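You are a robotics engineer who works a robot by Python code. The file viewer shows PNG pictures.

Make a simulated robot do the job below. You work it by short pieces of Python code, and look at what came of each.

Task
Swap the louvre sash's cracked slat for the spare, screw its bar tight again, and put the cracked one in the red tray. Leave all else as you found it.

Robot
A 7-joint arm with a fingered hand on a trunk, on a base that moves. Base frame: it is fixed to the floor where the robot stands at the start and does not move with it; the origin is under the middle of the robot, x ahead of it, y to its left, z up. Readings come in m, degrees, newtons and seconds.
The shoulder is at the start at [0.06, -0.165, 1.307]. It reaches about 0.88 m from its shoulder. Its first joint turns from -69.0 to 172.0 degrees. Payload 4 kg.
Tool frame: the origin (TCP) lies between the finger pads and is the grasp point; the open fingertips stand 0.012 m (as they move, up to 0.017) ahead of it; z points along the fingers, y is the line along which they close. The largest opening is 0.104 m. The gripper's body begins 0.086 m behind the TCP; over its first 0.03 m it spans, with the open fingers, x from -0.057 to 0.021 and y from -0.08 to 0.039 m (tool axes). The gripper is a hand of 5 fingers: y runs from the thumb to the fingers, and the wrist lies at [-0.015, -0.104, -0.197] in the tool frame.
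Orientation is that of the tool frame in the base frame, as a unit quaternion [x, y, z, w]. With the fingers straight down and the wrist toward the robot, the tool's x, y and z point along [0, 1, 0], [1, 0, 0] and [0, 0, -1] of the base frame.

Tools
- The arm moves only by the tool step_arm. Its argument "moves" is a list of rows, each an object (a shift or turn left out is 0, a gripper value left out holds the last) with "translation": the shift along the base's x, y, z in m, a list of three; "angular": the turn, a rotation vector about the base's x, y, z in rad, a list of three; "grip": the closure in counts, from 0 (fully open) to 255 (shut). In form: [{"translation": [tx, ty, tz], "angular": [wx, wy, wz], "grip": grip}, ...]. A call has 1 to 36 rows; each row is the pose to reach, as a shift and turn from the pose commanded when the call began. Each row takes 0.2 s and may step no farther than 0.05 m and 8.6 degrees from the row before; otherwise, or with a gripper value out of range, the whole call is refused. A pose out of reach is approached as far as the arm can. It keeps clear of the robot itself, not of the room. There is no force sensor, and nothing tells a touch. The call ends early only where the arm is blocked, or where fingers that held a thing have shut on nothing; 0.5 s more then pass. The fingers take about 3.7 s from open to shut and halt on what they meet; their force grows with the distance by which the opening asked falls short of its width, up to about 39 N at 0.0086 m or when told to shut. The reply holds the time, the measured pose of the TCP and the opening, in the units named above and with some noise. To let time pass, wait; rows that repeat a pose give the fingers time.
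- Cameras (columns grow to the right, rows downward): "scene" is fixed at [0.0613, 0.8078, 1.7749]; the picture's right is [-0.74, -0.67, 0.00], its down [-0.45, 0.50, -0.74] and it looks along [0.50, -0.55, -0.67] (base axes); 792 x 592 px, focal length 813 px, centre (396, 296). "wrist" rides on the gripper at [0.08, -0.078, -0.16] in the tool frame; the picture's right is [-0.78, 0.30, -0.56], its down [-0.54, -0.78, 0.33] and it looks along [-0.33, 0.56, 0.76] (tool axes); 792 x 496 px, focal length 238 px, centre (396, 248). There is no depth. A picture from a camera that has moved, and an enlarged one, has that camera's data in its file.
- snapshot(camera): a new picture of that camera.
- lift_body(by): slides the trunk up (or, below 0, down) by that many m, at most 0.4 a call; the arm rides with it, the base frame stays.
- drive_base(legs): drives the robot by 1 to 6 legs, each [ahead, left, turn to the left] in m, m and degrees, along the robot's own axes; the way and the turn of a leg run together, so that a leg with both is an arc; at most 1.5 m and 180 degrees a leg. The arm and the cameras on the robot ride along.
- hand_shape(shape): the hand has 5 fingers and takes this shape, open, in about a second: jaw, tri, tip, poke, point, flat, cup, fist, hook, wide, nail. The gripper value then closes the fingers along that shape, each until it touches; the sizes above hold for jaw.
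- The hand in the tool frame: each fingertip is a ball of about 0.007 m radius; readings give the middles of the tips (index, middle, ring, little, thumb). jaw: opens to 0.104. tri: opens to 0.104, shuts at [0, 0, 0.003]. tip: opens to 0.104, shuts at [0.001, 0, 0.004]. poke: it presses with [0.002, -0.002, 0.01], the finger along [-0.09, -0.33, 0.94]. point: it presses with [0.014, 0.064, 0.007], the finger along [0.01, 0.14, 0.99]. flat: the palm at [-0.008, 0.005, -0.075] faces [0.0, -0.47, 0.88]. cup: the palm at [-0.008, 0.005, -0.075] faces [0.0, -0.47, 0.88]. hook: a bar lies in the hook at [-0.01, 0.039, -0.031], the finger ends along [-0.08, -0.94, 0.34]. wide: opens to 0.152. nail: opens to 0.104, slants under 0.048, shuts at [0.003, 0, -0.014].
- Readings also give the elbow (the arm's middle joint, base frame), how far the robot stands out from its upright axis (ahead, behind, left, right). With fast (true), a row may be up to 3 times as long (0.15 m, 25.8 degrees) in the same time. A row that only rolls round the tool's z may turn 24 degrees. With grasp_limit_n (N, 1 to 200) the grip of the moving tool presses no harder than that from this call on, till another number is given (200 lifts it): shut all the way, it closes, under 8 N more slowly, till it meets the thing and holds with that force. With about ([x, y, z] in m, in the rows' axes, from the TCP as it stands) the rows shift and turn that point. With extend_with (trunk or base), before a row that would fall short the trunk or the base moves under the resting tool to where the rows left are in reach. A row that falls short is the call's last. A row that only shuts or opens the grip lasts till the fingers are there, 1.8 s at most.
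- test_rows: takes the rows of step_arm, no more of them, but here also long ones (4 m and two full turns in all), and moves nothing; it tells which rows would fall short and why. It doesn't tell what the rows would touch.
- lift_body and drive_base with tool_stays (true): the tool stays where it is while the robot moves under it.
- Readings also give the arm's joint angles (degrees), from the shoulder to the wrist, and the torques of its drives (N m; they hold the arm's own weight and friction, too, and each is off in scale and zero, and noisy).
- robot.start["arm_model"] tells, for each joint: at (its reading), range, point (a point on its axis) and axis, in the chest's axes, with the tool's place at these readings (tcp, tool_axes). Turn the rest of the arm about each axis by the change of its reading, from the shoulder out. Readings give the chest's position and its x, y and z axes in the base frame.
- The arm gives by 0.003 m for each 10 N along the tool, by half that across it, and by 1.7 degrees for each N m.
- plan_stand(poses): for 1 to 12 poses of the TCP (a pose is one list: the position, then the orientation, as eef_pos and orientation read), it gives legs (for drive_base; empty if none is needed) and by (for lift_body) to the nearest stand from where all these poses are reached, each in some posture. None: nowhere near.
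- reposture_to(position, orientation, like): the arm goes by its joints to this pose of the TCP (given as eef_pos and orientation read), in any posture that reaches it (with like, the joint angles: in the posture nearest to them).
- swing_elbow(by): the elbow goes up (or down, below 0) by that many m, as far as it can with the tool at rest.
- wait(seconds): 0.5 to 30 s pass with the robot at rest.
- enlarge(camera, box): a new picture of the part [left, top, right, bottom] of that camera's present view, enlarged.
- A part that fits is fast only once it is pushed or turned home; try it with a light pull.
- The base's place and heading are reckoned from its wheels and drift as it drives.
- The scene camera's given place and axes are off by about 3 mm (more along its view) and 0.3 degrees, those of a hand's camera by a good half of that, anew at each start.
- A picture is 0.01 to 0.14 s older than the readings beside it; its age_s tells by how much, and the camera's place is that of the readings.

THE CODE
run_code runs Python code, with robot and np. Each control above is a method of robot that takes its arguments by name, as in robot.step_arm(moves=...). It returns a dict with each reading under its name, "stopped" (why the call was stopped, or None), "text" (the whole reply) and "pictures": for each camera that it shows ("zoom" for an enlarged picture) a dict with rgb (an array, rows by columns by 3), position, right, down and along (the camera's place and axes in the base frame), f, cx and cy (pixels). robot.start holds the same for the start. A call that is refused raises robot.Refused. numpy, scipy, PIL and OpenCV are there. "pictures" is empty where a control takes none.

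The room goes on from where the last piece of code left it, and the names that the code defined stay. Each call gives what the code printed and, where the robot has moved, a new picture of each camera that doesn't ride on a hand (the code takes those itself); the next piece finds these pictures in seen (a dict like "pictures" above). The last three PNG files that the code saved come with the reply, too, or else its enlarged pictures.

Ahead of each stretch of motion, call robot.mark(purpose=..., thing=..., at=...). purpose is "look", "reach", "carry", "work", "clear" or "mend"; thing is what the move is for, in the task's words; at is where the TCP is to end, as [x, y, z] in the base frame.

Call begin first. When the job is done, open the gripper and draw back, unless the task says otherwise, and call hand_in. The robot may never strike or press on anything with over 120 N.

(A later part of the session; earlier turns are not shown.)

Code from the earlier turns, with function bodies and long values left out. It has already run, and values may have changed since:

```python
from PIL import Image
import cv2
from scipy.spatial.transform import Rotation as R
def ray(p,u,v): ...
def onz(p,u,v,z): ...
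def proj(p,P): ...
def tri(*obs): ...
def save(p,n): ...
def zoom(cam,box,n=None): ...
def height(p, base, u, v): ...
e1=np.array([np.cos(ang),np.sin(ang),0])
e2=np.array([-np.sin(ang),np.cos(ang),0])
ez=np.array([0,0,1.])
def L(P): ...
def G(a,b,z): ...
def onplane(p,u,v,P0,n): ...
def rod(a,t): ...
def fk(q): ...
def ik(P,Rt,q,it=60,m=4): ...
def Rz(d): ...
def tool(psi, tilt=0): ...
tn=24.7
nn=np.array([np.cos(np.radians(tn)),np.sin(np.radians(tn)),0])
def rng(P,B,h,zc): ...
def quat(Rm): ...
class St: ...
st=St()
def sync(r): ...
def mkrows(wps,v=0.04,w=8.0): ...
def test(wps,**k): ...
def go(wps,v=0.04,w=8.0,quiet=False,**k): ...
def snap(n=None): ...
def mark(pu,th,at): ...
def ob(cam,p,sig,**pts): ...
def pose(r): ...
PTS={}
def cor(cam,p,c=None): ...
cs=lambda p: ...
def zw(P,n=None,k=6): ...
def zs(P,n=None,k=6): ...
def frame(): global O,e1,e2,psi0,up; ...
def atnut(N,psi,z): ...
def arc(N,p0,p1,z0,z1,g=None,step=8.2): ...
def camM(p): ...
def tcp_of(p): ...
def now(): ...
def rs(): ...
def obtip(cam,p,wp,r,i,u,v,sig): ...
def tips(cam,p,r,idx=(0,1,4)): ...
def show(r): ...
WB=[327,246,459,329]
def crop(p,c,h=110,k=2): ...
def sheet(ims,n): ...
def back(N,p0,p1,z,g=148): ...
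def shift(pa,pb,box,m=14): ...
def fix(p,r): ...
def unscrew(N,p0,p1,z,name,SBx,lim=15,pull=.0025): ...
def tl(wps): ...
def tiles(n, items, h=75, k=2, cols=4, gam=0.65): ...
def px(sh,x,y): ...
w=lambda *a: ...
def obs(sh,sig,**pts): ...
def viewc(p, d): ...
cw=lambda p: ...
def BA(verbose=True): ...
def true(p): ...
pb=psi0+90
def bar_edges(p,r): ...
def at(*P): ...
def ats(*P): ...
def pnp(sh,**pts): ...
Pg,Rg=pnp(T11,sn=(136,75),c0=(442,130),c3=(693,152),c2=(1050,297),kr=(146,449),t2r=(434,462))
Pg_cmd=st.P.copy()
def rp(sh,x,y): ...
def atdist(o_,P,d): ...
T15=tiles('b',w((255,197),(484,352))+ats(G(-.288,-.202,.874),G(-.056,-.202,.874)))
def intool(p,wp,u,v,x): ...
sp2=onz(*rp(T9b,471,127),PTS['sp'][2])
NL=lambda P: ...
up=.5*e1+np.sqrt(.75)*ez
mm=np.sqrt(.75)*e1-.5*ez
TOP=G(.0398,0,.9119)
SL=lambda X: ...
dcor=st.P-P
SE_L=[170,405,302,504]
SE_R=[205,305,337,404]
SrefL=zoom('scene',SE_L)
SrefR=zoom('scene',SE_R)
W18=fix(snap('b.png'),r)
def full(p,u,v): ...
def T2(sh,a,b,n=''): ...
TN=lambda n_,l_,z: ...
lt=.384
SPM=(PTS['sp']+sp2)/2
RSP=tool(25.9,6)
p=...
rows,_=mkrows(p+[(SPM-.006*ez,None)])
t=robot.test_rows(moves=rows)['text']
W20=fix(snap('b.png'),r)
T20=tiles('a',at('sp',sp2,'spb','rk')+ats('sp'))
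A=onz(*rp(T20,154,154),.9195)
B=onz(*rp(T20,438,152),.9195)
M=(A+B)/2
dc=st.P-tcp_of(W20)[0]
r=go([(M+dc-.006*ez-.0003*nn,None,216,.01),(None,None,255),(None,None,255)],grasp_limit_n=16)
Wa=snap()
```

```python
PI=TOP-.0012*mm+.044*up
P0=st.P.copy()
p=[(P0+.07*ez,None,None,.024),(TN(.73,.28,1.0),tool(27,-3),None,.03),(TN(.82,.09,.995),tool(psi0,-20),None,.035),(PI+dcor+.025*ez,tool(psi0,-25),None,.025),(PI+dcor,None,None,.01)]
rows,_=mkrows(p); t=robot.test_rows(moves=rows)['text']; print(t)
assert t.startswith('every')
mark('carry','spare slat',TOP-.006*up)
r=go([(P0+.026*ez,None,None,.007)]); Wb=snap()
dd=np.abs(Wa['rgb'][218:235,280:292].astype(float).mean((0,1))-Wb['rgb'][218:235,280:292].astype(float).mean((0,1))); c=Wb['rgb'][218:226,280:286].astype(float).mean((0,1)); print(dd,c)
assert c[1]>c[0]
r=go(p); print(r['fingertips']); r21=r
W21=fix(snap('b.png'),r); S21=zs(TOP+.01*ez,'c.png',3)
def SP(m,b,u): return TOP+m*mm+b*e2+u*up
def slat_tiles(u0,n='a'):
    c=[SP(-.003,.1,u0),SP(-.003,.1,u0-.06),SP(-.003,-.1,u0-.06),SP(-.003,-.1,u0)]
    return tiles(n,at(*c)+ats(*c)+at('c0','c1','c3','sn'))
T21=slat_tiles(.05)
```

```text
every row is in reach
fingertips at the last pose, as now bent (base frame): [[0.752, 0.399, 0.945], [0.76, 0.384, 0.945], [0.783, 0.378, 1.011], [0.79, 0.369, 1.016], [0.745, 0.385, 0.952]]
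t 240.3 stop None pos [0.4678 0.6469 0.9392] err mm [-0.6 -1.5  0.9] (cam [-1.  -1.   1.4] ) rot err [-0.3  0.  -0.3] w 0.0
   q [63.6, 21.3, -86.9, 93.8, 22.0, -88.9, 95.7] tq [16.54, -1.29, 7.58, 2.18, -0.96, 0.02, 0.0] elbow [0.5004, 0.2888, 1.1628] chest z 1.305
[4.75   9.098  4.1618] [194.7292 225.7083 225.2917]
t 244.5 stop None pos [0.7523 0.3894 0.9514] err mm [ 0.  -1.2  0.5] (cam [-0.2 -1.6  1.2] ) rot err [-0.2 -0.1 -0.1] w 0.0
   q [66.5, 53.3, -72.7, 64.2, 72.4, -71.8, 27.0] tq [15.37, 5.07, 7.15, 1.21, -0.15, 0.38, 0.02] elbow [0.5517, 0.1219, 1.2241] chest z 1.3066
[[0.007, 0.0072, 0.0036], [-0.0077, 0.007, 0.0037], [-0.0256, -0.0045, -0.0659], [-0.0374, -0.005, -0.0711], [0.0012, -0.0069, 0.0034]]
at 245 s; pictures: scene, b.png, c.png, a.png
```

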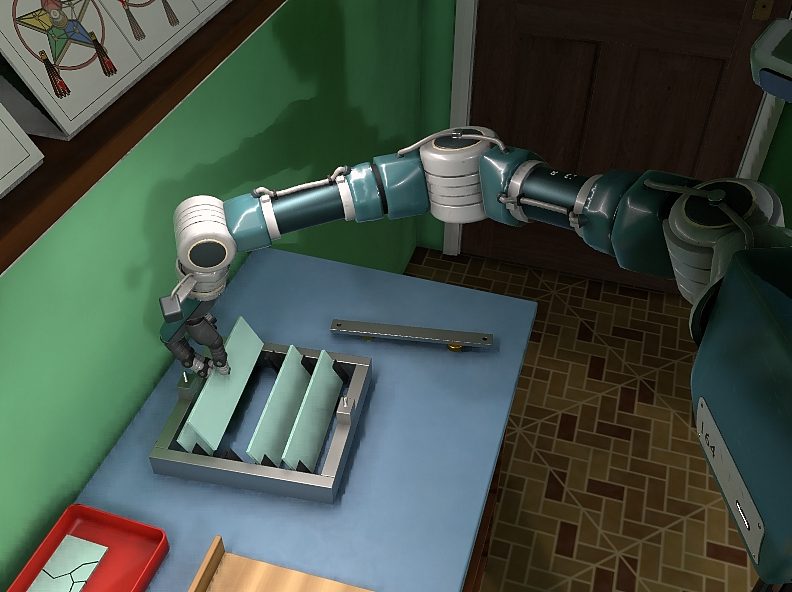

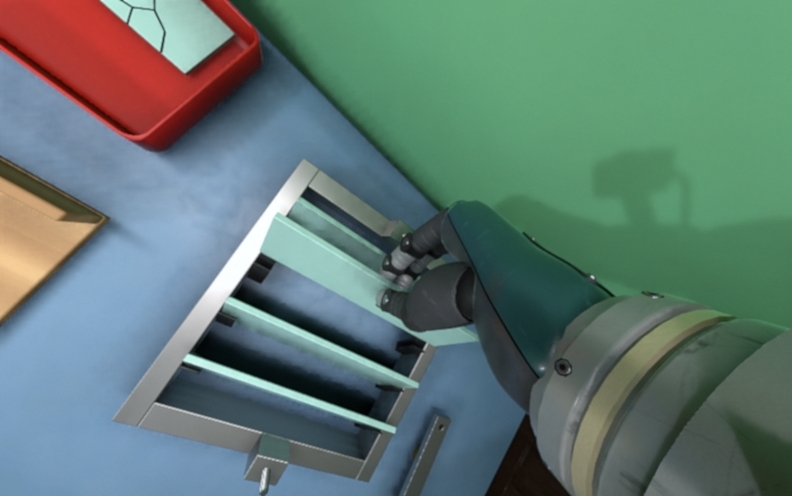

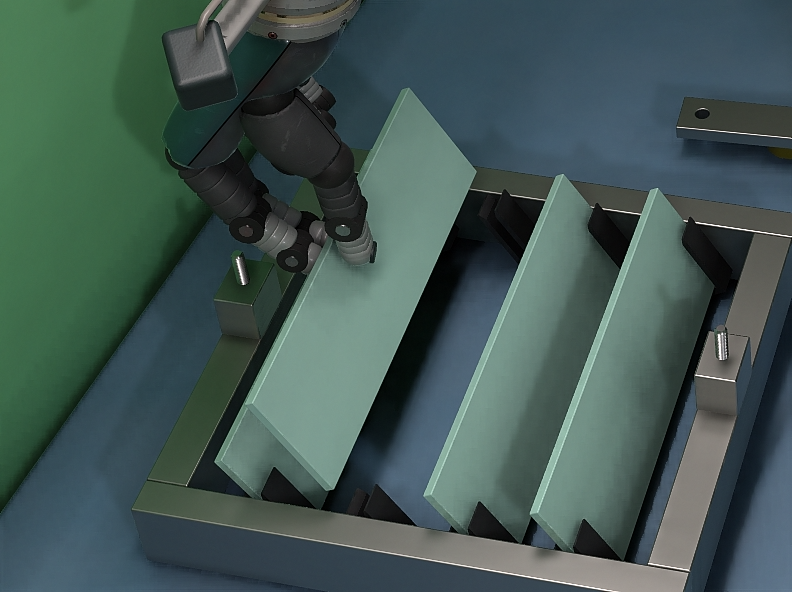

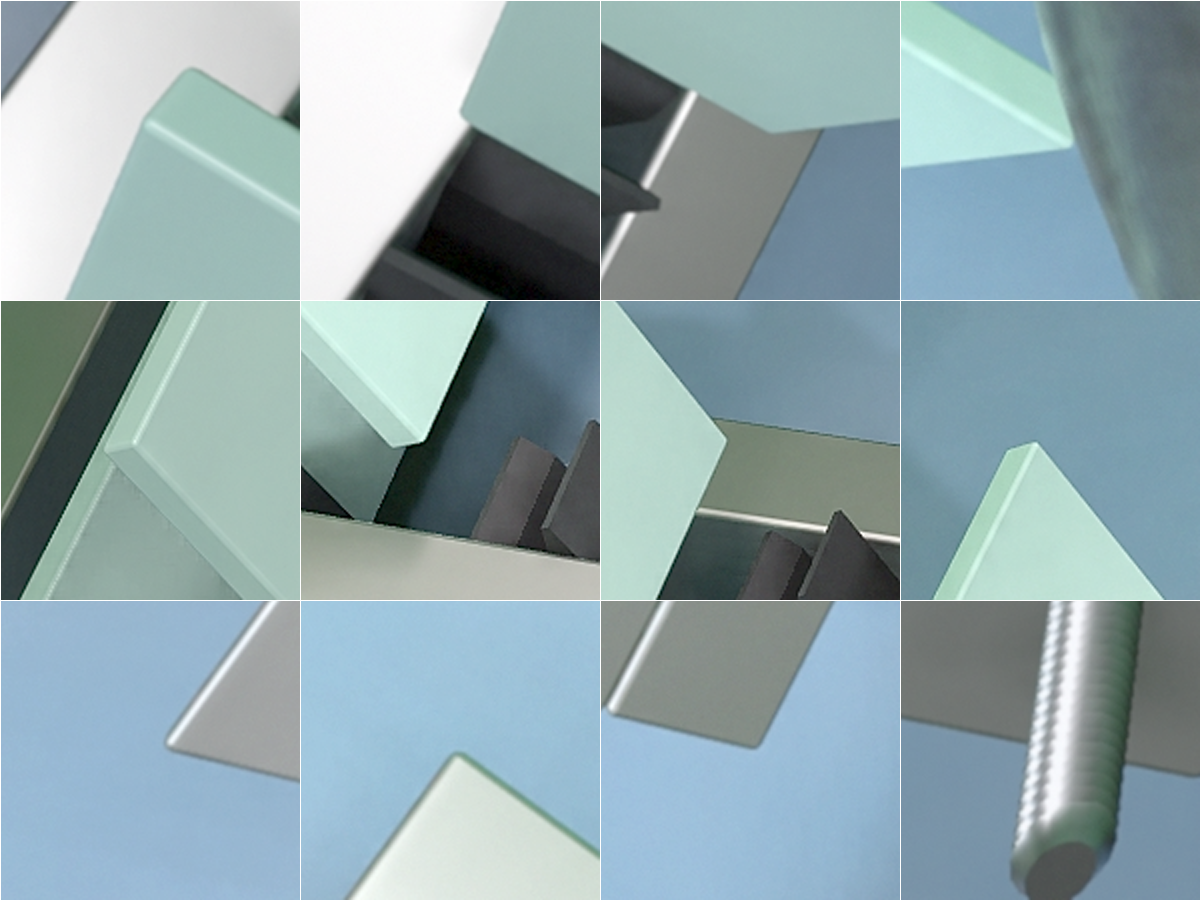

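```python
P,Rm=pnp(T21,c0=(166,746),c1=(458,753),c3=(757,747),sn=(1060,873)); print('tcp',SL(P))
X=[T2(T21,(145,122),(134,446),'TL'),T2(T21,(460,119),(426,440),'BL'),T2(T21,(770,133),(728,440),'BR'),T2(T21,(1071,146),(1036,442),'TR')]
```

```text
true [0.0614 0.0012 0.9521] cmd [0.0626 0.0021 0.9509] rot vs cmd [-0.25 -0.11 -0.27] res [-0.1 -0.7 -0.3  0.2 -0.2 -0.3  0.5  0.8]
tcp [-0.0014  0.0012  0.0456]
TL [ -3.4 101.2  52.3] [array([ 0.1, -1. ]), array([ 0.6, -0.2])]
BL [ -2.5 100.9  -6.8] [array([-0. , -0.3]), array([ 0.3, -0.2])]
BR [ -2.8 -98.2  -6.1] [array([-0.3, -0.3]), array([ 0.2, -0.3])]
TR [ -4.4 -97.6  53.6] [array([-0.5, -0.3]), array([ 0.1, -0.3])]
at 245 s; pictures: none, as the robot has not moved
```

```python
def rigid(X,Y):
    X=np.array(X);Y=np.array(Y);Rr=R.align_vectors(Y-Y.mean(0),X-X.mean(0))[0].as_matrix(); return Rr,Y.mean(0)-Rr@X.mean(0)
def target(u0): return [SP(-.0032,.1,u0),SP(-.0032,.1,u0-.06),SP(-.0032,-.1,u0-.06),SP(-.0032,-.1,u0)]
Rr,t=rigid(X,target(.0385)); d=Rr@P+t-P; print(np.degrees(R.from_matrix(Rr).as_rotvec()),SL(TOP+d))
r=go([(st.P+d,Rr@st.R,None,.005)])
T22=slat_tiles(.0385)
```

```text
[-0.2961  1.2007  0.0106] [ 0.0005 -0.0017 -0.0148]
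t 245.5 stop None pos [0.747  0.3834 0.9394] err mm [-0.1 -2.2  1.6] (cam [ 0.9 -2.1  1.3] ) rot err [-0.4 -0.1 -0.2] w 0.0
   q [65.1, 53.3, -72.5, 63.8, 73.2, -71.2, 26.4] tq [15.29, 4.53, 6.88, 1.08, -0.07, 0.33, 0.03] elbow [0.5452, 0.118, 1.217] chest z 1.3066
at 246 s; pictures: scene, a.png
```

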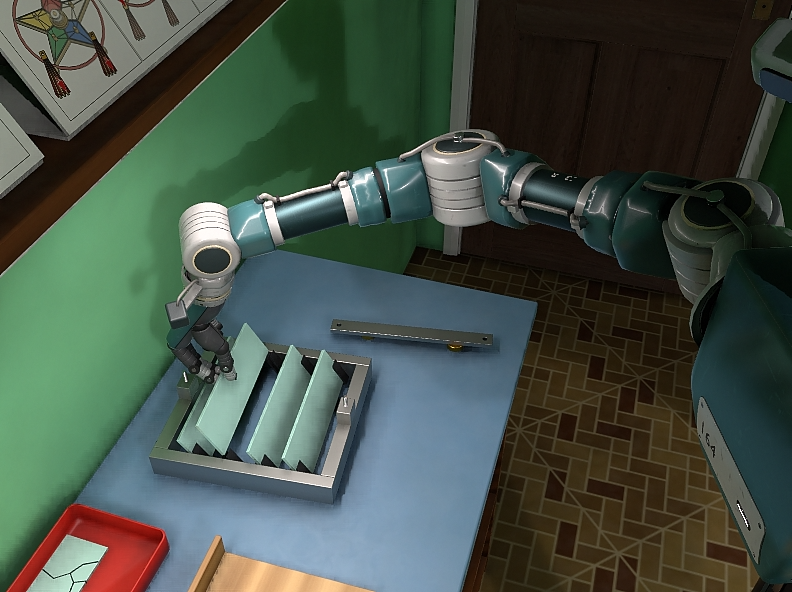

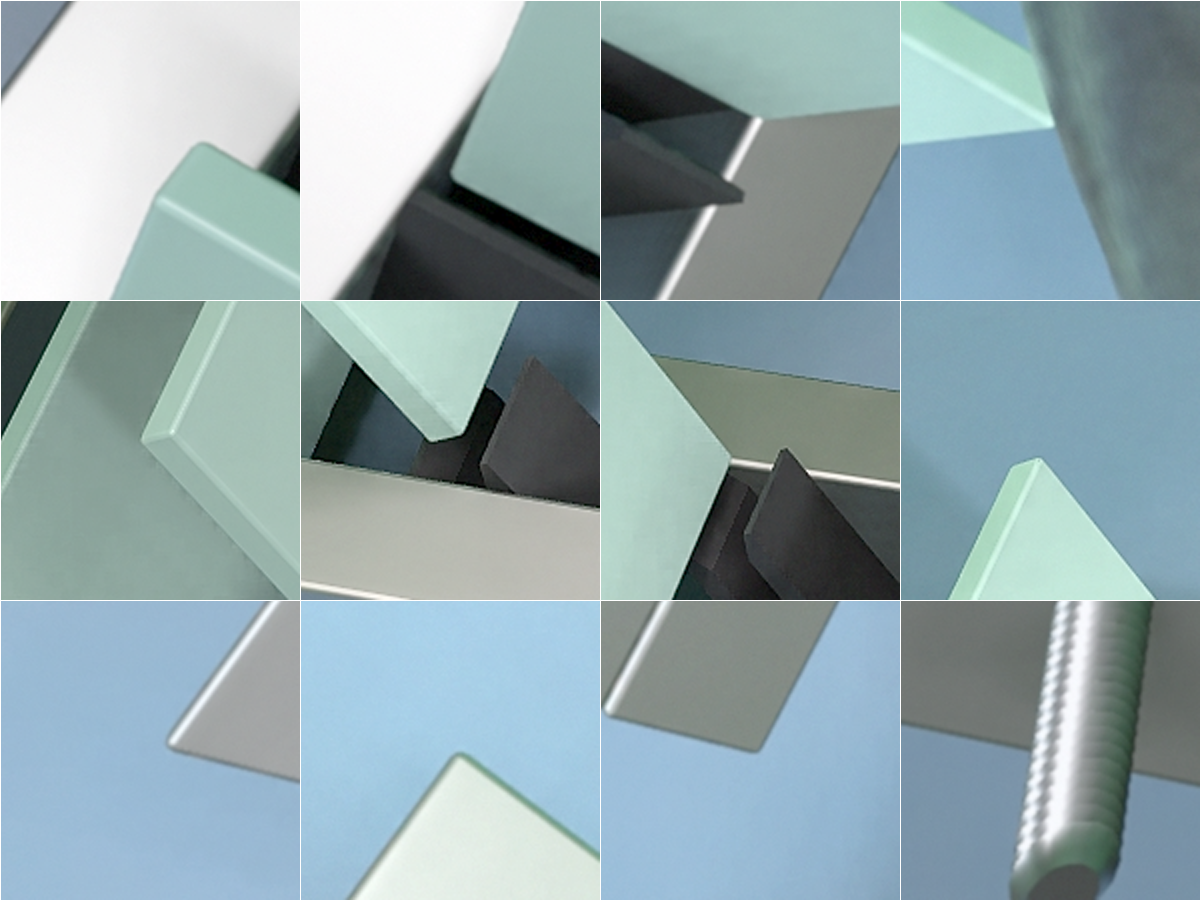

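```python
P,Rm=pnp(T22,c0=(167,746),c1=(460,753),c3=(758,751)); print('tcp',SL(P))
X=[T2(T22,(157,198),(171,435),'TL'),T2(T22,(450,181),(464,434),'BL'),T2(T22,(760,119),(733,459),'BR'),T2(T22,(1056,126),(1041,457),'TR')]
print([L(onz(*rp(T22,*q),.8899)) for q in [(400,474),(560,503),(850,487),(755,117),(440,165)]])
```

```text
true [ 0.0545 -0.0012  0.9392] cmd [0.0556 0.0004 0.9378] rot vs cmd [-0.21 -0.07 -0.26] res [ 0.   0.1  0.  -0.  -0.1 -0.1]
tcp [-0.0009 -0.0012  0.031 ]
TL [-5.9 98.8 39. ] [array([ 0. , -0.4]), array([ 0.3, -0.1])]
BL [ -5.8  99.3 -20.2] [array([-0. , -0.7]), array([ 0.5, -0.2])]
BR [   0.1 -100.   -22. ] [array([-0.1, -0.1]), array([ 0.1, -0.1])]
TR [  -0.8 -100.5   37.8] [array([0.1, 0. ]), array([0.1, 0.1])]
[array([0.0328, 0.1008, 0.8899]), array([0.0141, 0.101 , 0.8899]), array([ 0.0141, -0.1009,  0.8899]), array([ 0.0285, -0.1017,  0.8899]), array([0.0243, 0.1011, 0.8899])]
at 246 s; pictures: none, as the robot has not moved
```

```python
Rr,t=rigid(X,target(.0378)); d=Rr@P+t-P; print(np.degrees(R.from_matrix(Rr).as_rotvec()),SL(TOP+d))
r=go([(st.P+d,Rr@st.R,None,.005)]); print(r['fingertips'])
T23=slat_tiles(.0378)
```

```text
[-1.2567 -0.1759 -1.1446] [ 0.0001  0.0007 -0.0009]
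t 246.0 stop None pos [0.7449 0.3837 0.9387] err mm [-1.5 -2.4  1.7] (cam [-0.7 -2.   2.6] ) rot err [-0.3 -0.1  0. ] w 0.0
   q [65.4, 52.9, -73.0, 63.9, 72.1, -72.1, 28.1] tq [16.04, 4.96, 6.89, 0.82, -0.18, 0.26, -0.03] elbow [0.548, 0.1232, 1.2185] chest z 1.3066
[[0.0099, 0.0062, 0.0043], [-0.0077, 0.007, 0.0037], [-0.0256, -0.0045, -0.0659], [-0.0374, -0.005, -0.0711], [0.0012, -0.0069, 0.0034]]
at 246 s; pictures: scene, a.png
```

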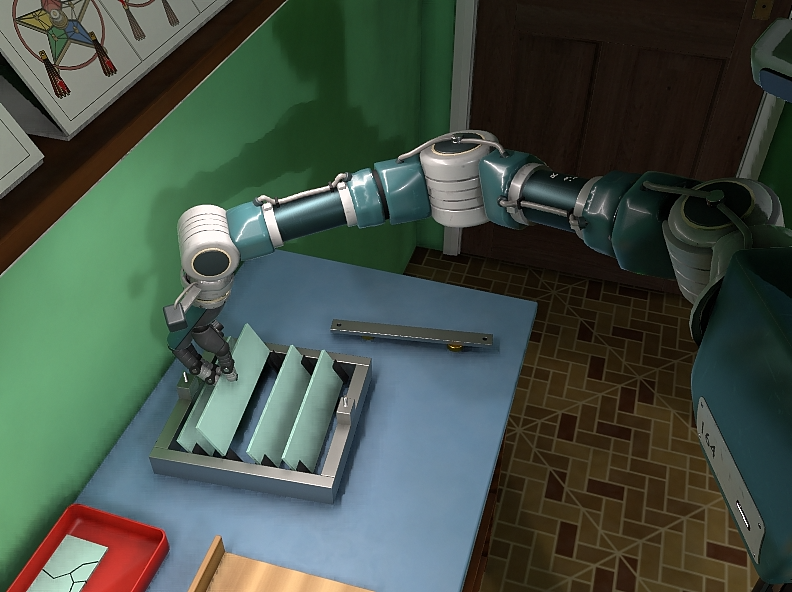

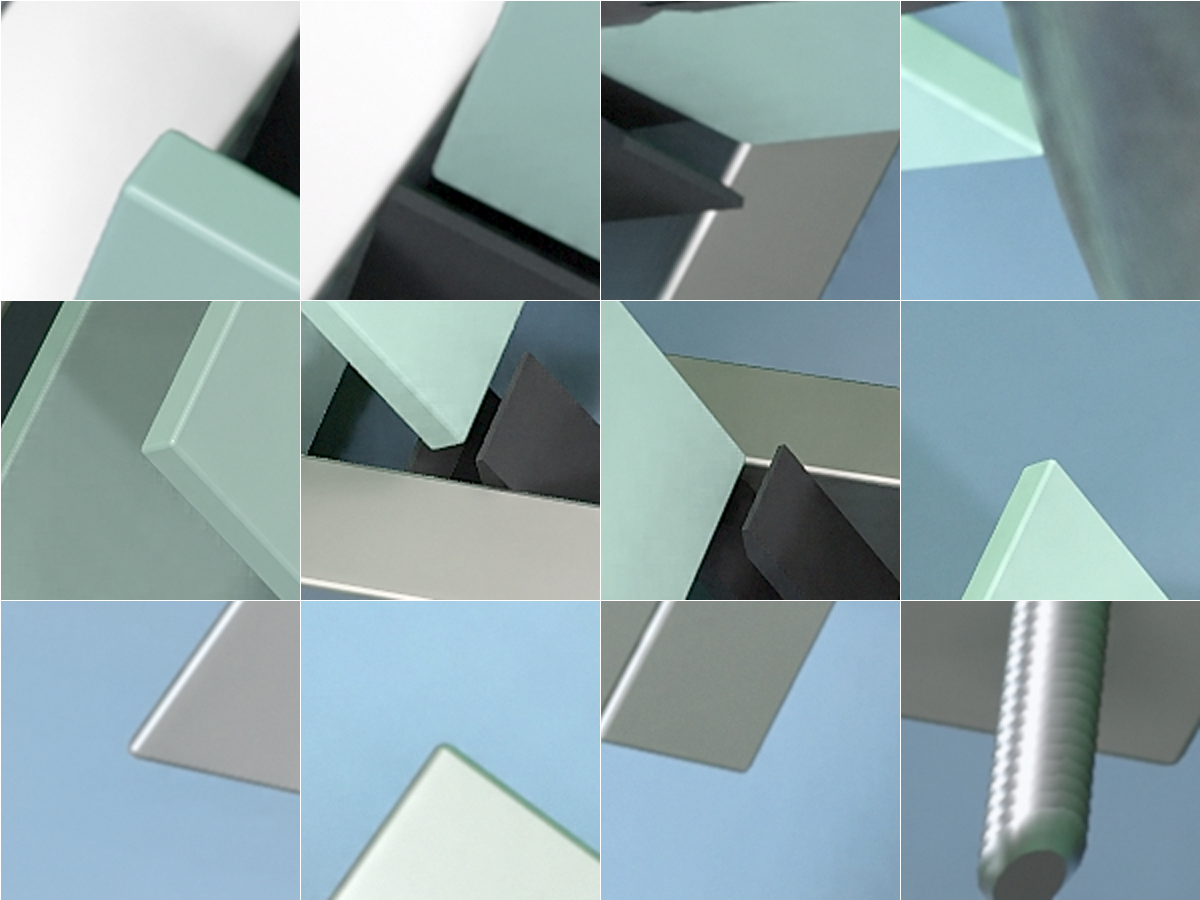

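```python
P,Rm=pnp(T23,c0=(129,751),c1=(444,744),c3=(746,771)); print('tcp',SL(P))
X=[T2(T23,(124,186),(173,445),'TL'),T2(T23,(432,177),(466,441),'BL'),T2(T23,(748,144),(746,457),'BR'),T2(T23,(1046,153),(1054,459),'TR')]
```

```text
true [ 0.0533 -0.0011  0.9382] cmd [0.0552 0.0011 0.937 ] rot vs cmd [0.1  0.01 0.03] res [-0.1  0.3  0.2  0.1 -0.1 -0.5]
tcp [-0.0015 -0.0011  0.0295]
TL [-5.3 99.1 37.2] [array([-0. ,  0.1]), array([ 0.1, -0.1])]
BL [ -5.2  99.3 -22. ] [array([-0. , -0.4]), array([ 0.3, -0.2])]
BR [ -1.8 -99.9 -22.8] [array([-0.2, -0.2]), array([ 0.1, -0.2])]
TR [  -2.4 -100.2   36.6] [array([-0.7, -0.3]), array([ 0.1, -0.4])]
at 246 s; pictures: none, as the robot has not moved
```

```python
Rr,t=rigid(X,target(.0372)); d=Rr@P+t-P; print(np.degrees(R.from_matrix(Rr).as_rotvec()),SL(TOP+d))
r=go([(st.P+d,Rr@st.R),(st.P+d-.006*up,None,None,.002),(st.P+d-.012*up,None,None,.003)]); print(r['fingertips'])
T24=slat_tiles(.0255)
```

```text
[-0.7404  0.0123 -0.6869] [ 0.0006  0.0005 -0.0001]
t 247.6 stop None pos [0.7405 0.3808 0.9276] err mm [-1.  -2.9  1.4] (cam [ 0.5 -1.6  2.5] ) rot err [-0.2  0.2 -0.3] w 0.0
   q [64.3, 52.8, -73.2, 64.2, 71.5, -71.7, 29.7] tq [15.31, 5.76, 7.21, 1.36, -0.19, 0.17, 0.06] elbow [0.5468, 0.1184, 1.2164] chest z 1.3066
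[[0.0099, 0.0062, 0.0043], [-0.0077, 0.007, 0.0037], [-0.0256, -0.0045, -0.0659], [-0.0374, -0.005, -0.0711], [0.0012, -0.0069, 0.0034]]
at 248 s; pictures: scene, a.png
```

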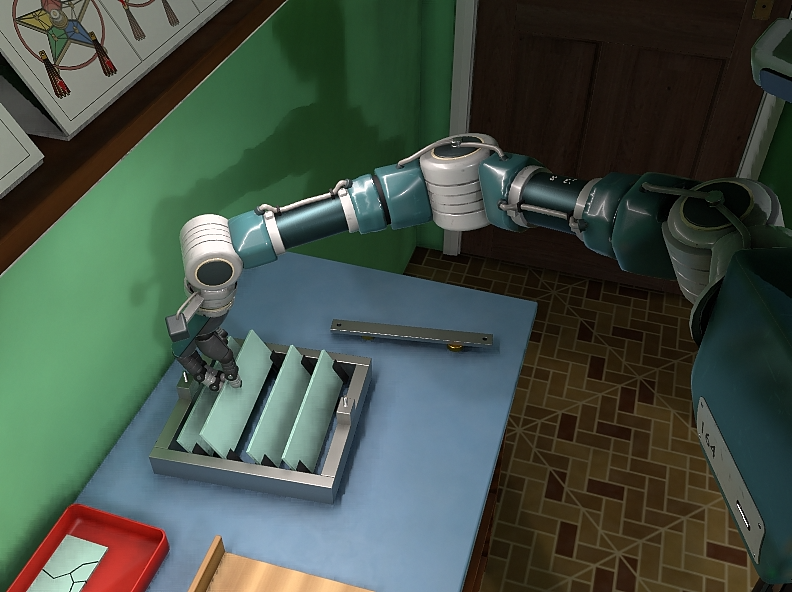

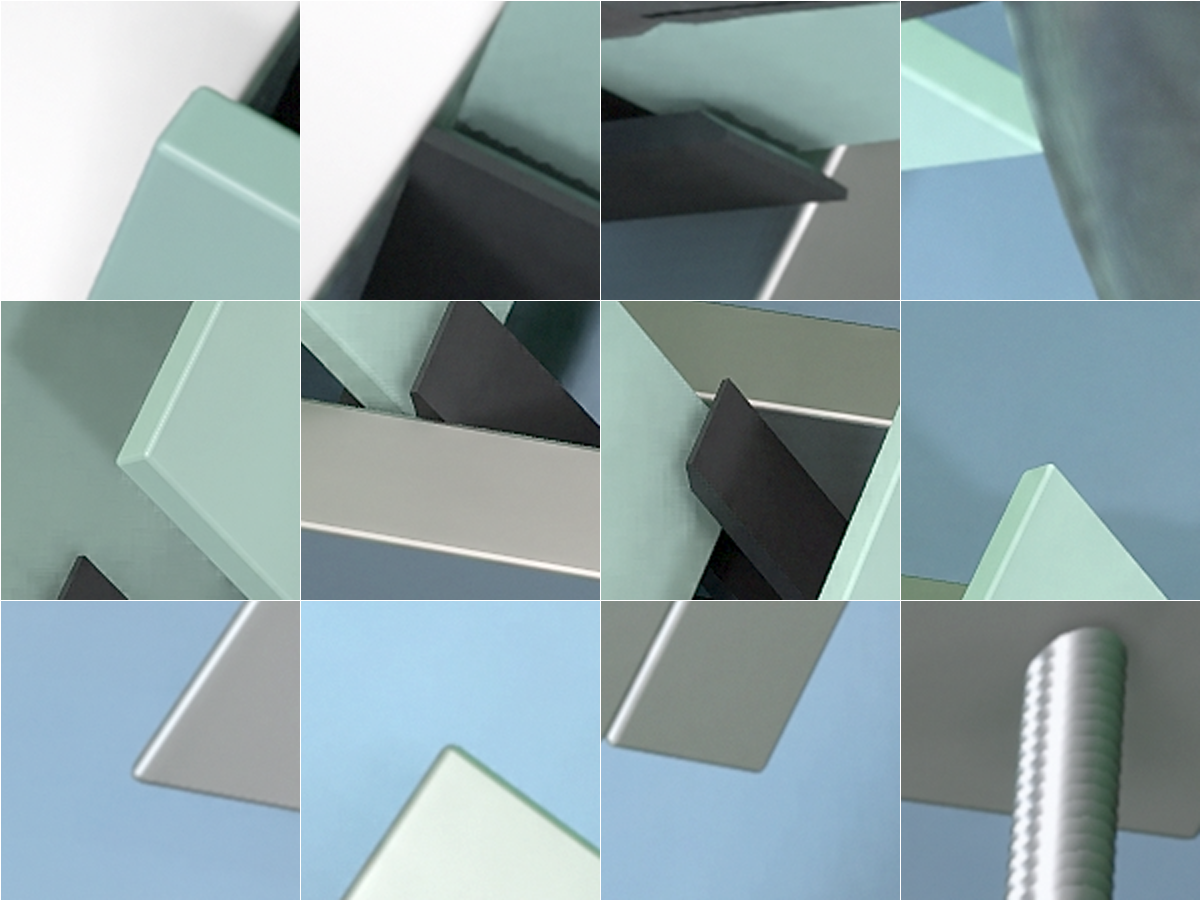

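```python
P,Rm=pnp(T24,c0=(132,775),c1=(451,745),c3=(762,771)); print('tcp',SL(P))
a=T2(T24,(158,143),(147,457),'TL');b=T2(T24,(1046,151),(1052,462),'TR'); ut=(SL(a)[2]+SL(b)[2])/2
P0=st.P.copy();R0_=st.R.copy()
Rt=lambda d:rod(e2,np.radians(-d))@R0_
r=go([(P0-.010*up,Rt(1),None,.005),(P0-.017*up-.0003*mm,Rt(6),None,.004,3),(P0-(ut+.0003)*up-.0006*mm,Rt(10),None,.003,2)]); print(r['fingertips'])
T25=slat_tiles(0); S25=zs(TOP+.02*ez,'c.png',4)
```

```text
true [ 0.0483 -0.0002  0.9267] cmd [0.0497 0.0015 0.9262] rot vs cmd [ 0.01  0.09 -0.37] res [ 0.2  0.1  0.  -0.1 -0.4 -0. ]
tcp [-0.0001 -0.0002  0.0171]
TL [ -2.  100.   24.8] [array([-0. , -0.2]), array([ 0.2, -0.1])]
TR [ -2.8 -98.9  24.6] [array([0.6, 0.2]), array([0.1, 0.4])]
t 249.3 stop None pos [0.7295 0.3749 0.9064] err mm [-0.7 -2.2  1.5] (cam [ 0.6 -2.4  1.9] ) rot err [-0.   0.3 -0.1] w 0.0
   q [60.4, 59.7, -76.4, 77.3, 64.1, -59.9, 40.8] tq [12.73, 6.03, 7.7, 0.42, -0.7, 0.5, 0.08] elbow [0.5413, 0.081, 1.2172] chest z 1.3056
[[0.0084, 0.0069, 0.0038], [-0.009, 0.0085, 0.0036], [-0.0256, -0.0045, -0.0659], [-0.0374, -0.005, -0.0711], [0.0005, -0.0076, 0.0032]]
at 249 s; pictures: scene, a.png, c.png
```

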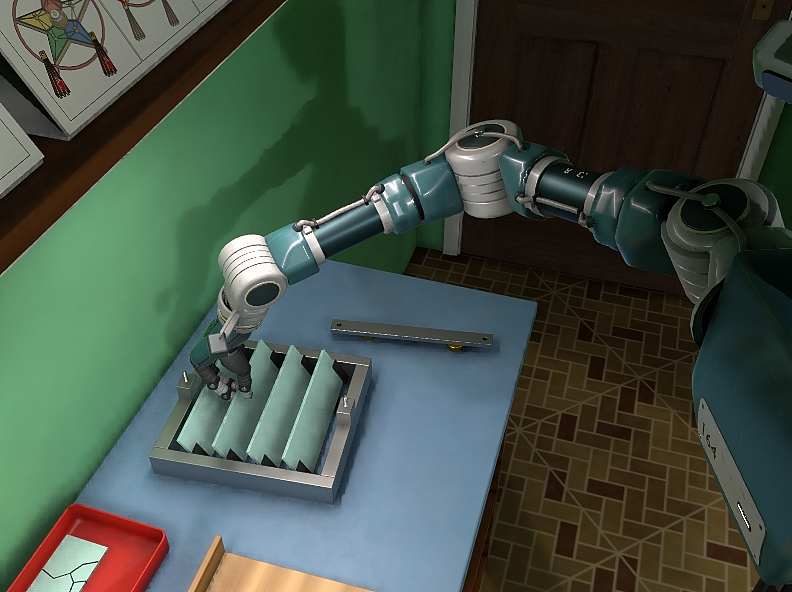

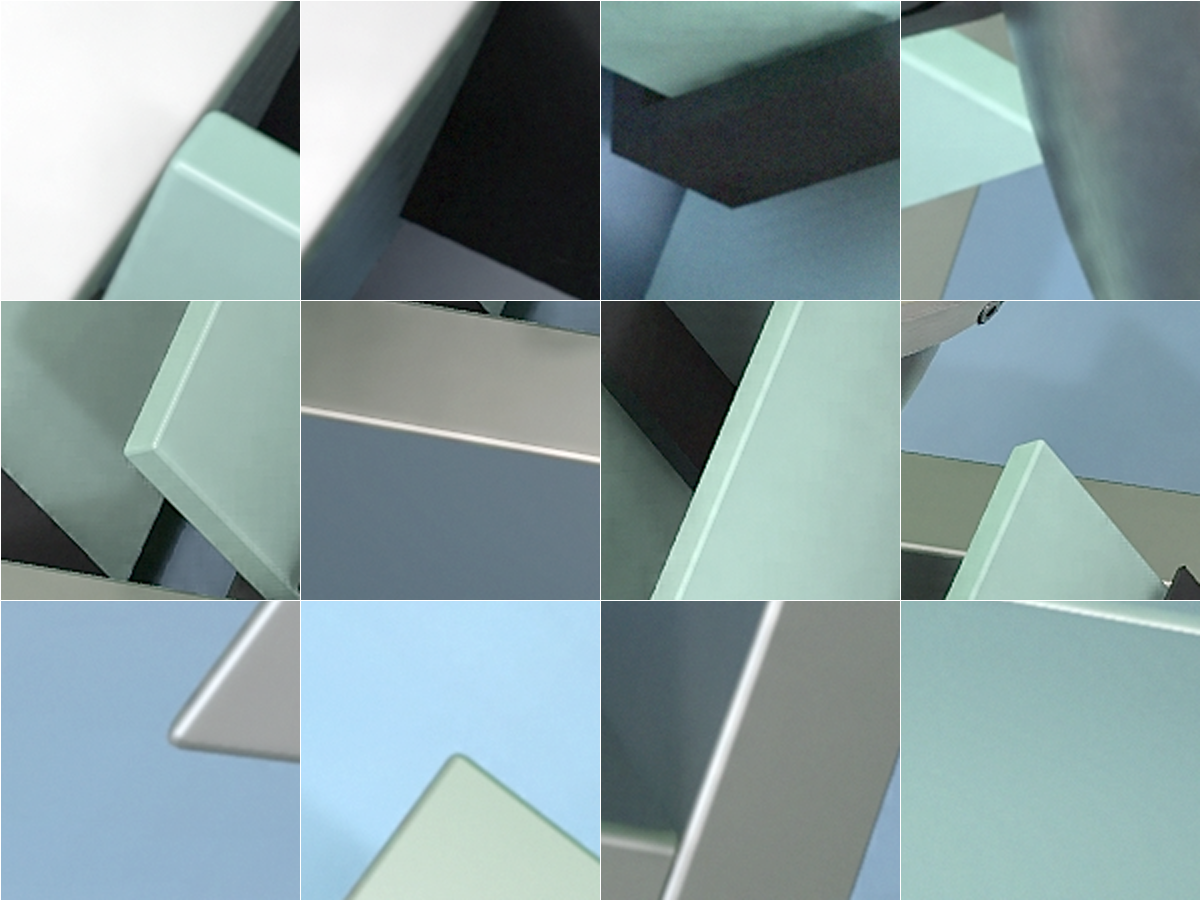

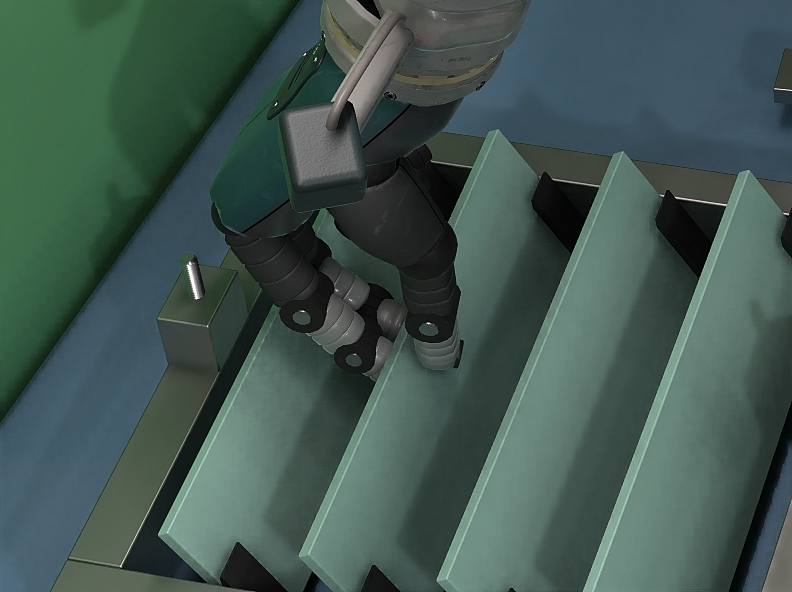

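```python
mark('clear','spare slat',st.P+.035*up)
r=go([(st.P-.001*up,None),(None,None,216),(st.P+.005*up-.0015*mm,None),(st.P+.035*up-.003*mm,None,None,.012)])
hn=onz(*rp(T15,747,111),.874);hf=onz(*rp(T15,1031,186),.874); BM=(hn+hf)/2; d=hf-hn; eb=d/np.linalg.norm(d); pbar=np.degrees(np.arctan2(d[1],d[0]))+90
print(L(hn),L(hf),np.linalg.norm(d),pbar)
cb=np.array([0,0.0015,-.0005])
p=[(G(.02,-.04,.975),tool(50,-10),190),(G(-.13,-.16,.955),tool(105,-2),155),(BM+cb+.04*ez,tool(pbar),150),(BM+cb+.018*ez,None,None,.012)]
rows,_=mkrows(p+[(BM,None)]); t=robot.test_rows(moves=rows)['text']; print(t)
assert t.startswith('every')
mark('reach','bar',BM)
r=go(p); print(r['fingertips'])
sheet([crop(x,c,80) for x,c in [(SrefL,(265,250)),(zoom('scene',SE_L),(265,250)),(SrefR,(340,230)),(zoom('scene',SE_R),(340,230))]],'b.png')
T26=tiles('a',at(hn,hf)+ats(hn,hf)+at('c3','sn','sf','c0')); S26=zs(BM,'c.png',3.5)
```

```text
t 251.8 stop None pos [0.7437 0.3823 0.938 ] err mm [ 0.6 -2.3  1.3] (cam [-0.7 -1.2  1.4] ) rot err [ 0.   0.3 -0.3] w 0.0138
   q [63.4, 59.2, -74.8, 76.1, 65.5, -63.7, 38.4] tq [12.93, 5.27, 7.17, 1.25, -0.34, 0.45, 0.03] elbow [0.5442, 0.0868, 1.2212] chest z 1.3056
[-0.2866 -0.2094  0.874 ] [-0.055  -0.1948  0.874 ] 0.23201778108238427 123.93921012687613
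every row is in reach
fingertips at the last pose, as now bent (base frame): [[0.639, 0.103, 0.87], [0.653, 0.113, 0.871], [0.679, 0.103, 0.931], [0.688, 0.108, 0.937], [0.663, 0.081, 0.872]]
t 255.7 stop None pos [0.6537 0.0981 0.8917] err mm [-0.3  0.1  0.2] (cam [-0.8 -1.1  0.1] ) rot err [ 0.1 -0.1 -0.3] w 0.0391
   q [39.9, 88.8, -80.5, 71.7, 144.7, -65.1, -121.7] tq [4.65, 13.8, 5.93, -1.43, 0.54, -0.37, 0.05] elbow [0.4805, -0.0645, 1.2853] chest z 1.3041
[[0.0081, 0.028, 0.0052], [-0.0089, 0.0277, 0.004], [-0.0256, -0.0077, -0.0556], [-0.0363, -0.0083, -0.0619], [-0.0002, -0.0295, 0.0032]]
at 256 s; pictures: scene, b.png, a.png, c.png
```

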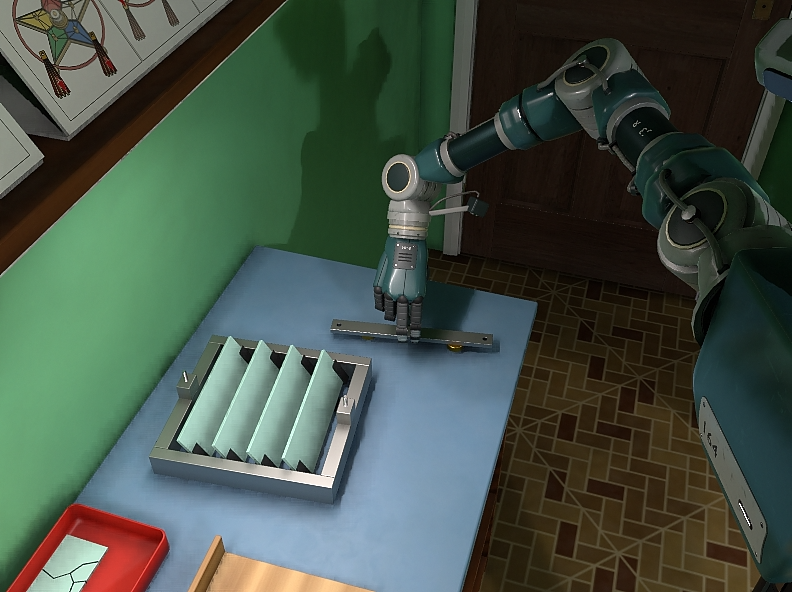

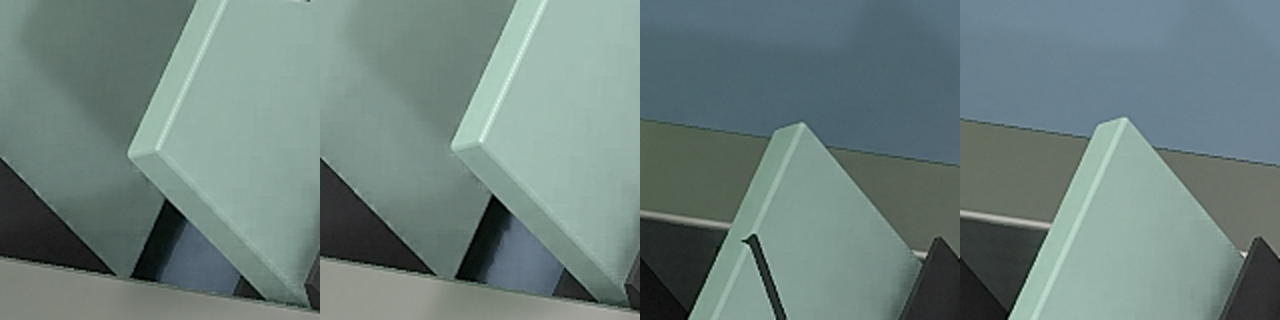

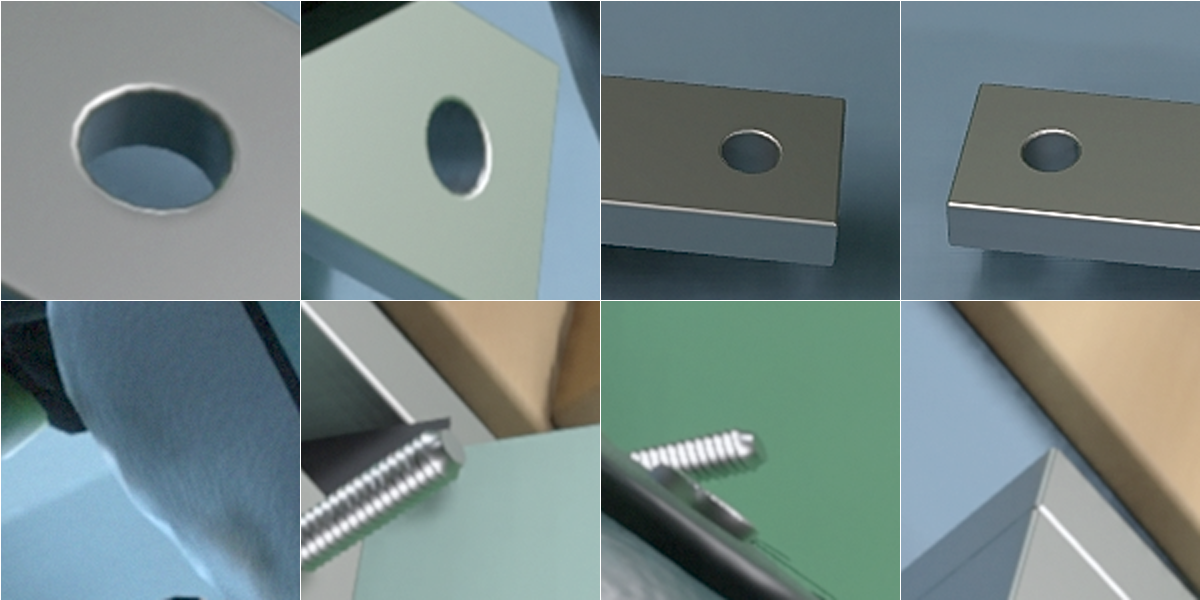

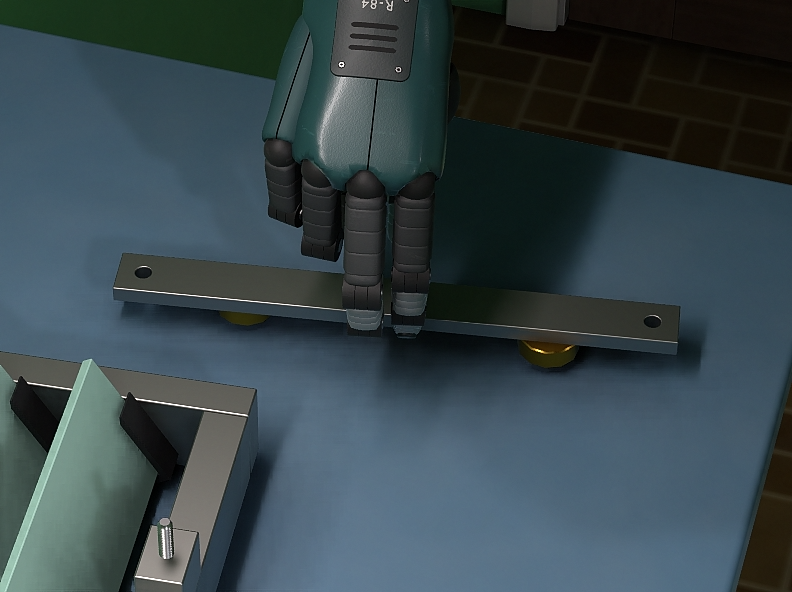

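```python
PTS['hn'],PTS['hf']=hn,hf
P,Rm=pnp(T26,hn=(154,149),hf=(460,147),sn=(453,447),sf=(759,448),c0=(1039,506))
d=BM-.0008*ez-.0005*eb-P
r=go([(st.P+d,None,160,.007),(None,None,255)],grasp_limit_n=20); print(r['fingertips'])
Wa=zoom('wrist',WB,'b.png')
assert .018<r['gripper_width']<.027
cb=Pg_cmd-Pg
P0=st.P.copy()
p=[(P0+.012*ez,None,None,.006),(P0+.07*ez+.01*e1+.01*e2,None,None,.025),(G(-.05,-.06,.965),tool(pb+1),None,.035),(G(0,0,.958)+cb,tool(pb),None,.025),(G(0,0,.9475)+cb,None,None,.005)]
rows,_=mkrows(p); t=robot.test_rows(moves=rows)['text']; print(t)
assert t.startswith('every')
mark('carry','bar',G(0,0,.922))
r=go(p); print(r['fingertips'])
def bar_tiles(z,n='a'):
    c=[G(-.116,0,z),G(.128,-.011,z)]
    return tiles(n,at(*c)+ats(G(-.116,0,z-.008),G(.119,0,z-.006))+at('c0','c3','c2','t2r'))
T27=bar_tiles(.948); zs(G(0,0,.93),'c.png',3);
```

```text
true [-0.1704 -0.2015  0.8914] cmd [-0.17   -0.2008  0.8915] rot vs cmd [0.48 0.98 0.03] res [  3.   -2.3   1.9   4.1  -7.8   6.6   1.    3.9  -0.8 -14.3]
t 258.1 stop None pos [0.6541 0.0965 0.8744] err mm [ 0.5 -0.5  1.1] (cam [ 0.3 -2.   0.4] ) rot err [ 0.1 -0.1 -0.3] w 0.0161
   q [38.7, 86.7, -81.0, 69.1, 145.9, -64.4, -123.8] tq [4.46, 14.23, 5.45, -1.3, 0.59, -0.37, 0.0] elbow [0.486, -0.0591, 1.2763] chest z 1.3042
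[[0.0096, 0.0146, 0.0039], [-0.0076, 0.0156, 0.0034], [-0.0254, -0.0062, -0.0609], [-0.0362, -0.0072, -0.067], [-0.0003, -0.0178, 0.0034]]
Traceback (most recent call last):
  File "code65", line 6, in <module>
    assert .018<r['gripper_width']<.027
           ^^^^^^^^^^^^^^^^^^^^^^^^^^^^
AssertionError
at 258 s; pictures: scene, b.png
```

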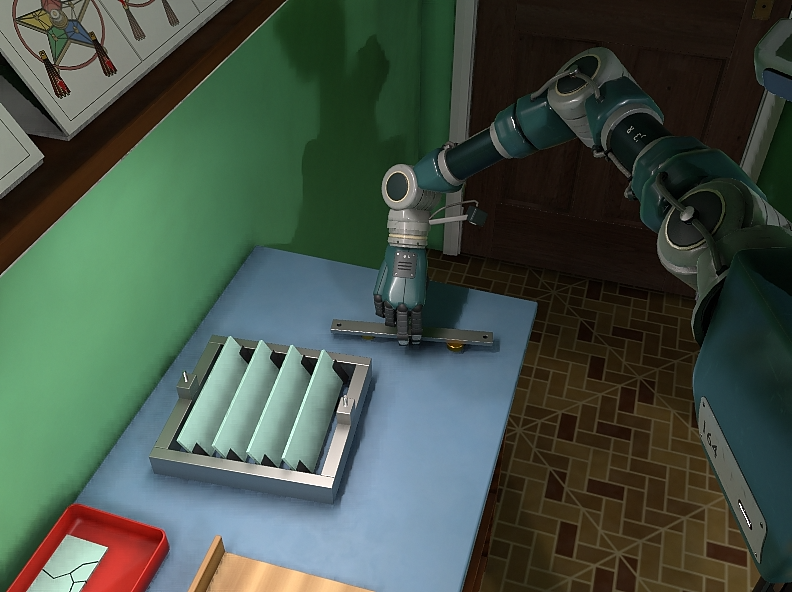

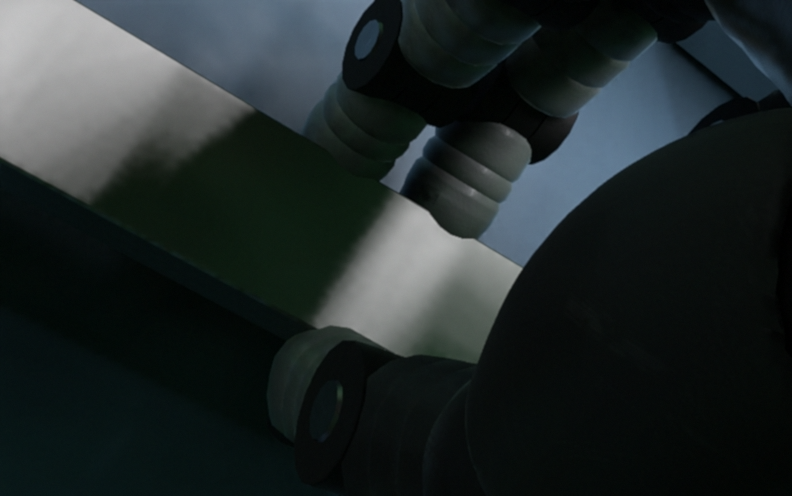

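```python
cb=Pg_cmd-Pg
P0=st.P.copy()
p=[(P0+.07*ez+.01*e1+.01*e2,None,None,.025),(G(-.05,-.06,.965),tool(pb+1),None,.035),(G(0,0,.96)+cb,tool(pb),None,.025),(G(0,0,.95)+cb,None,None,.005)]
rows,_=mkrows(p); t=robot.test_rows(moves=rows)['text']; print(t)
assert t.startswith('every')
mark('carry','bar',G(0,0,.922))
r=go([(P0+.014*ez,None,None,.005)]); f=r['fingertips']; print(f)
assert (f[0][1]+f[1][1])/2-f[4][1]>.03
r=go(p); print(r['fingertips'])
def bar_tiles(z,n='a',h=100):
    c=[G(-.116,0,z),G(.128,-.011,z)]
    return tiles(n,at(*c)+ats(G(-.116,0,z-.008),G(.119,0,z-.006))+at('c0','c3','c2','t2r'),h=h)
T27=bar_tiles(.95); zs(G(0,0,.93),'c.png',3);snap('b.png');
```

```text
every row is in reach
fingertips at the last pose, as now bent (base frame): [[0.684, 0.365, 0.945], [0.698, 0.374, 0.946], [0.725, 0.363, 1.01], [0.734, 0.369, 1.016], [0.709, 0.341, 0.946]]
t 259.1 stop None pos [0.6542 0.0954 0.8887] err mm [ 0.6 -1.6  1.4] (cam [-0.4 -2.4  2.2] ) rot err [ 0.1 -0.1 -0.3] w 0.016
   q [39.3, 88.5, -80.1, 71.1, 145.0, -65.1, -122.2] tq [5.0, 14.75, 5.96, -1.16, 0.64, -0.47, 0.07] elbow [0.4797, -0.0656, 1.2856] chest z 1.3041
[[0.0096, 0.0146, 0.0039], [-0.0074, 0.0158, 0.0042], [-0.0241, -0.0047, -0.0649], [-0.0371, -0.0051, -0.0698], [-0.0003, -0.0178, 0.0034]]
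t 263.0 stop None pos [0.6994 0.3562 0.9501] err mm [ 0.1 -2.2  1.3] (cam [ 0.9 -2.9  1.2] ) rot err [ 0.1 -0.1 -0.2] w 0.0156
   q [62.2, 64.4, -75.6, 66.9, 121.5, -67.4, -84.6] tq [11.98, 6.44, 7.81, 0.54, 0.83, 0.12, 0.0] elbow [0.5377, 0.0558, 1.2304] chest z 1.304
[[0.0082, 0.0156, 0.0039], [-0.0088, 0.0153, 0.0032], [-0.0251, -0.004, -0.0665], [-0.0368, -0.0059, -0.0705], [0.0006, -0.0181, 0.0028]]
at 263 s; pictures: scene, a.png, c.png, b.png
```

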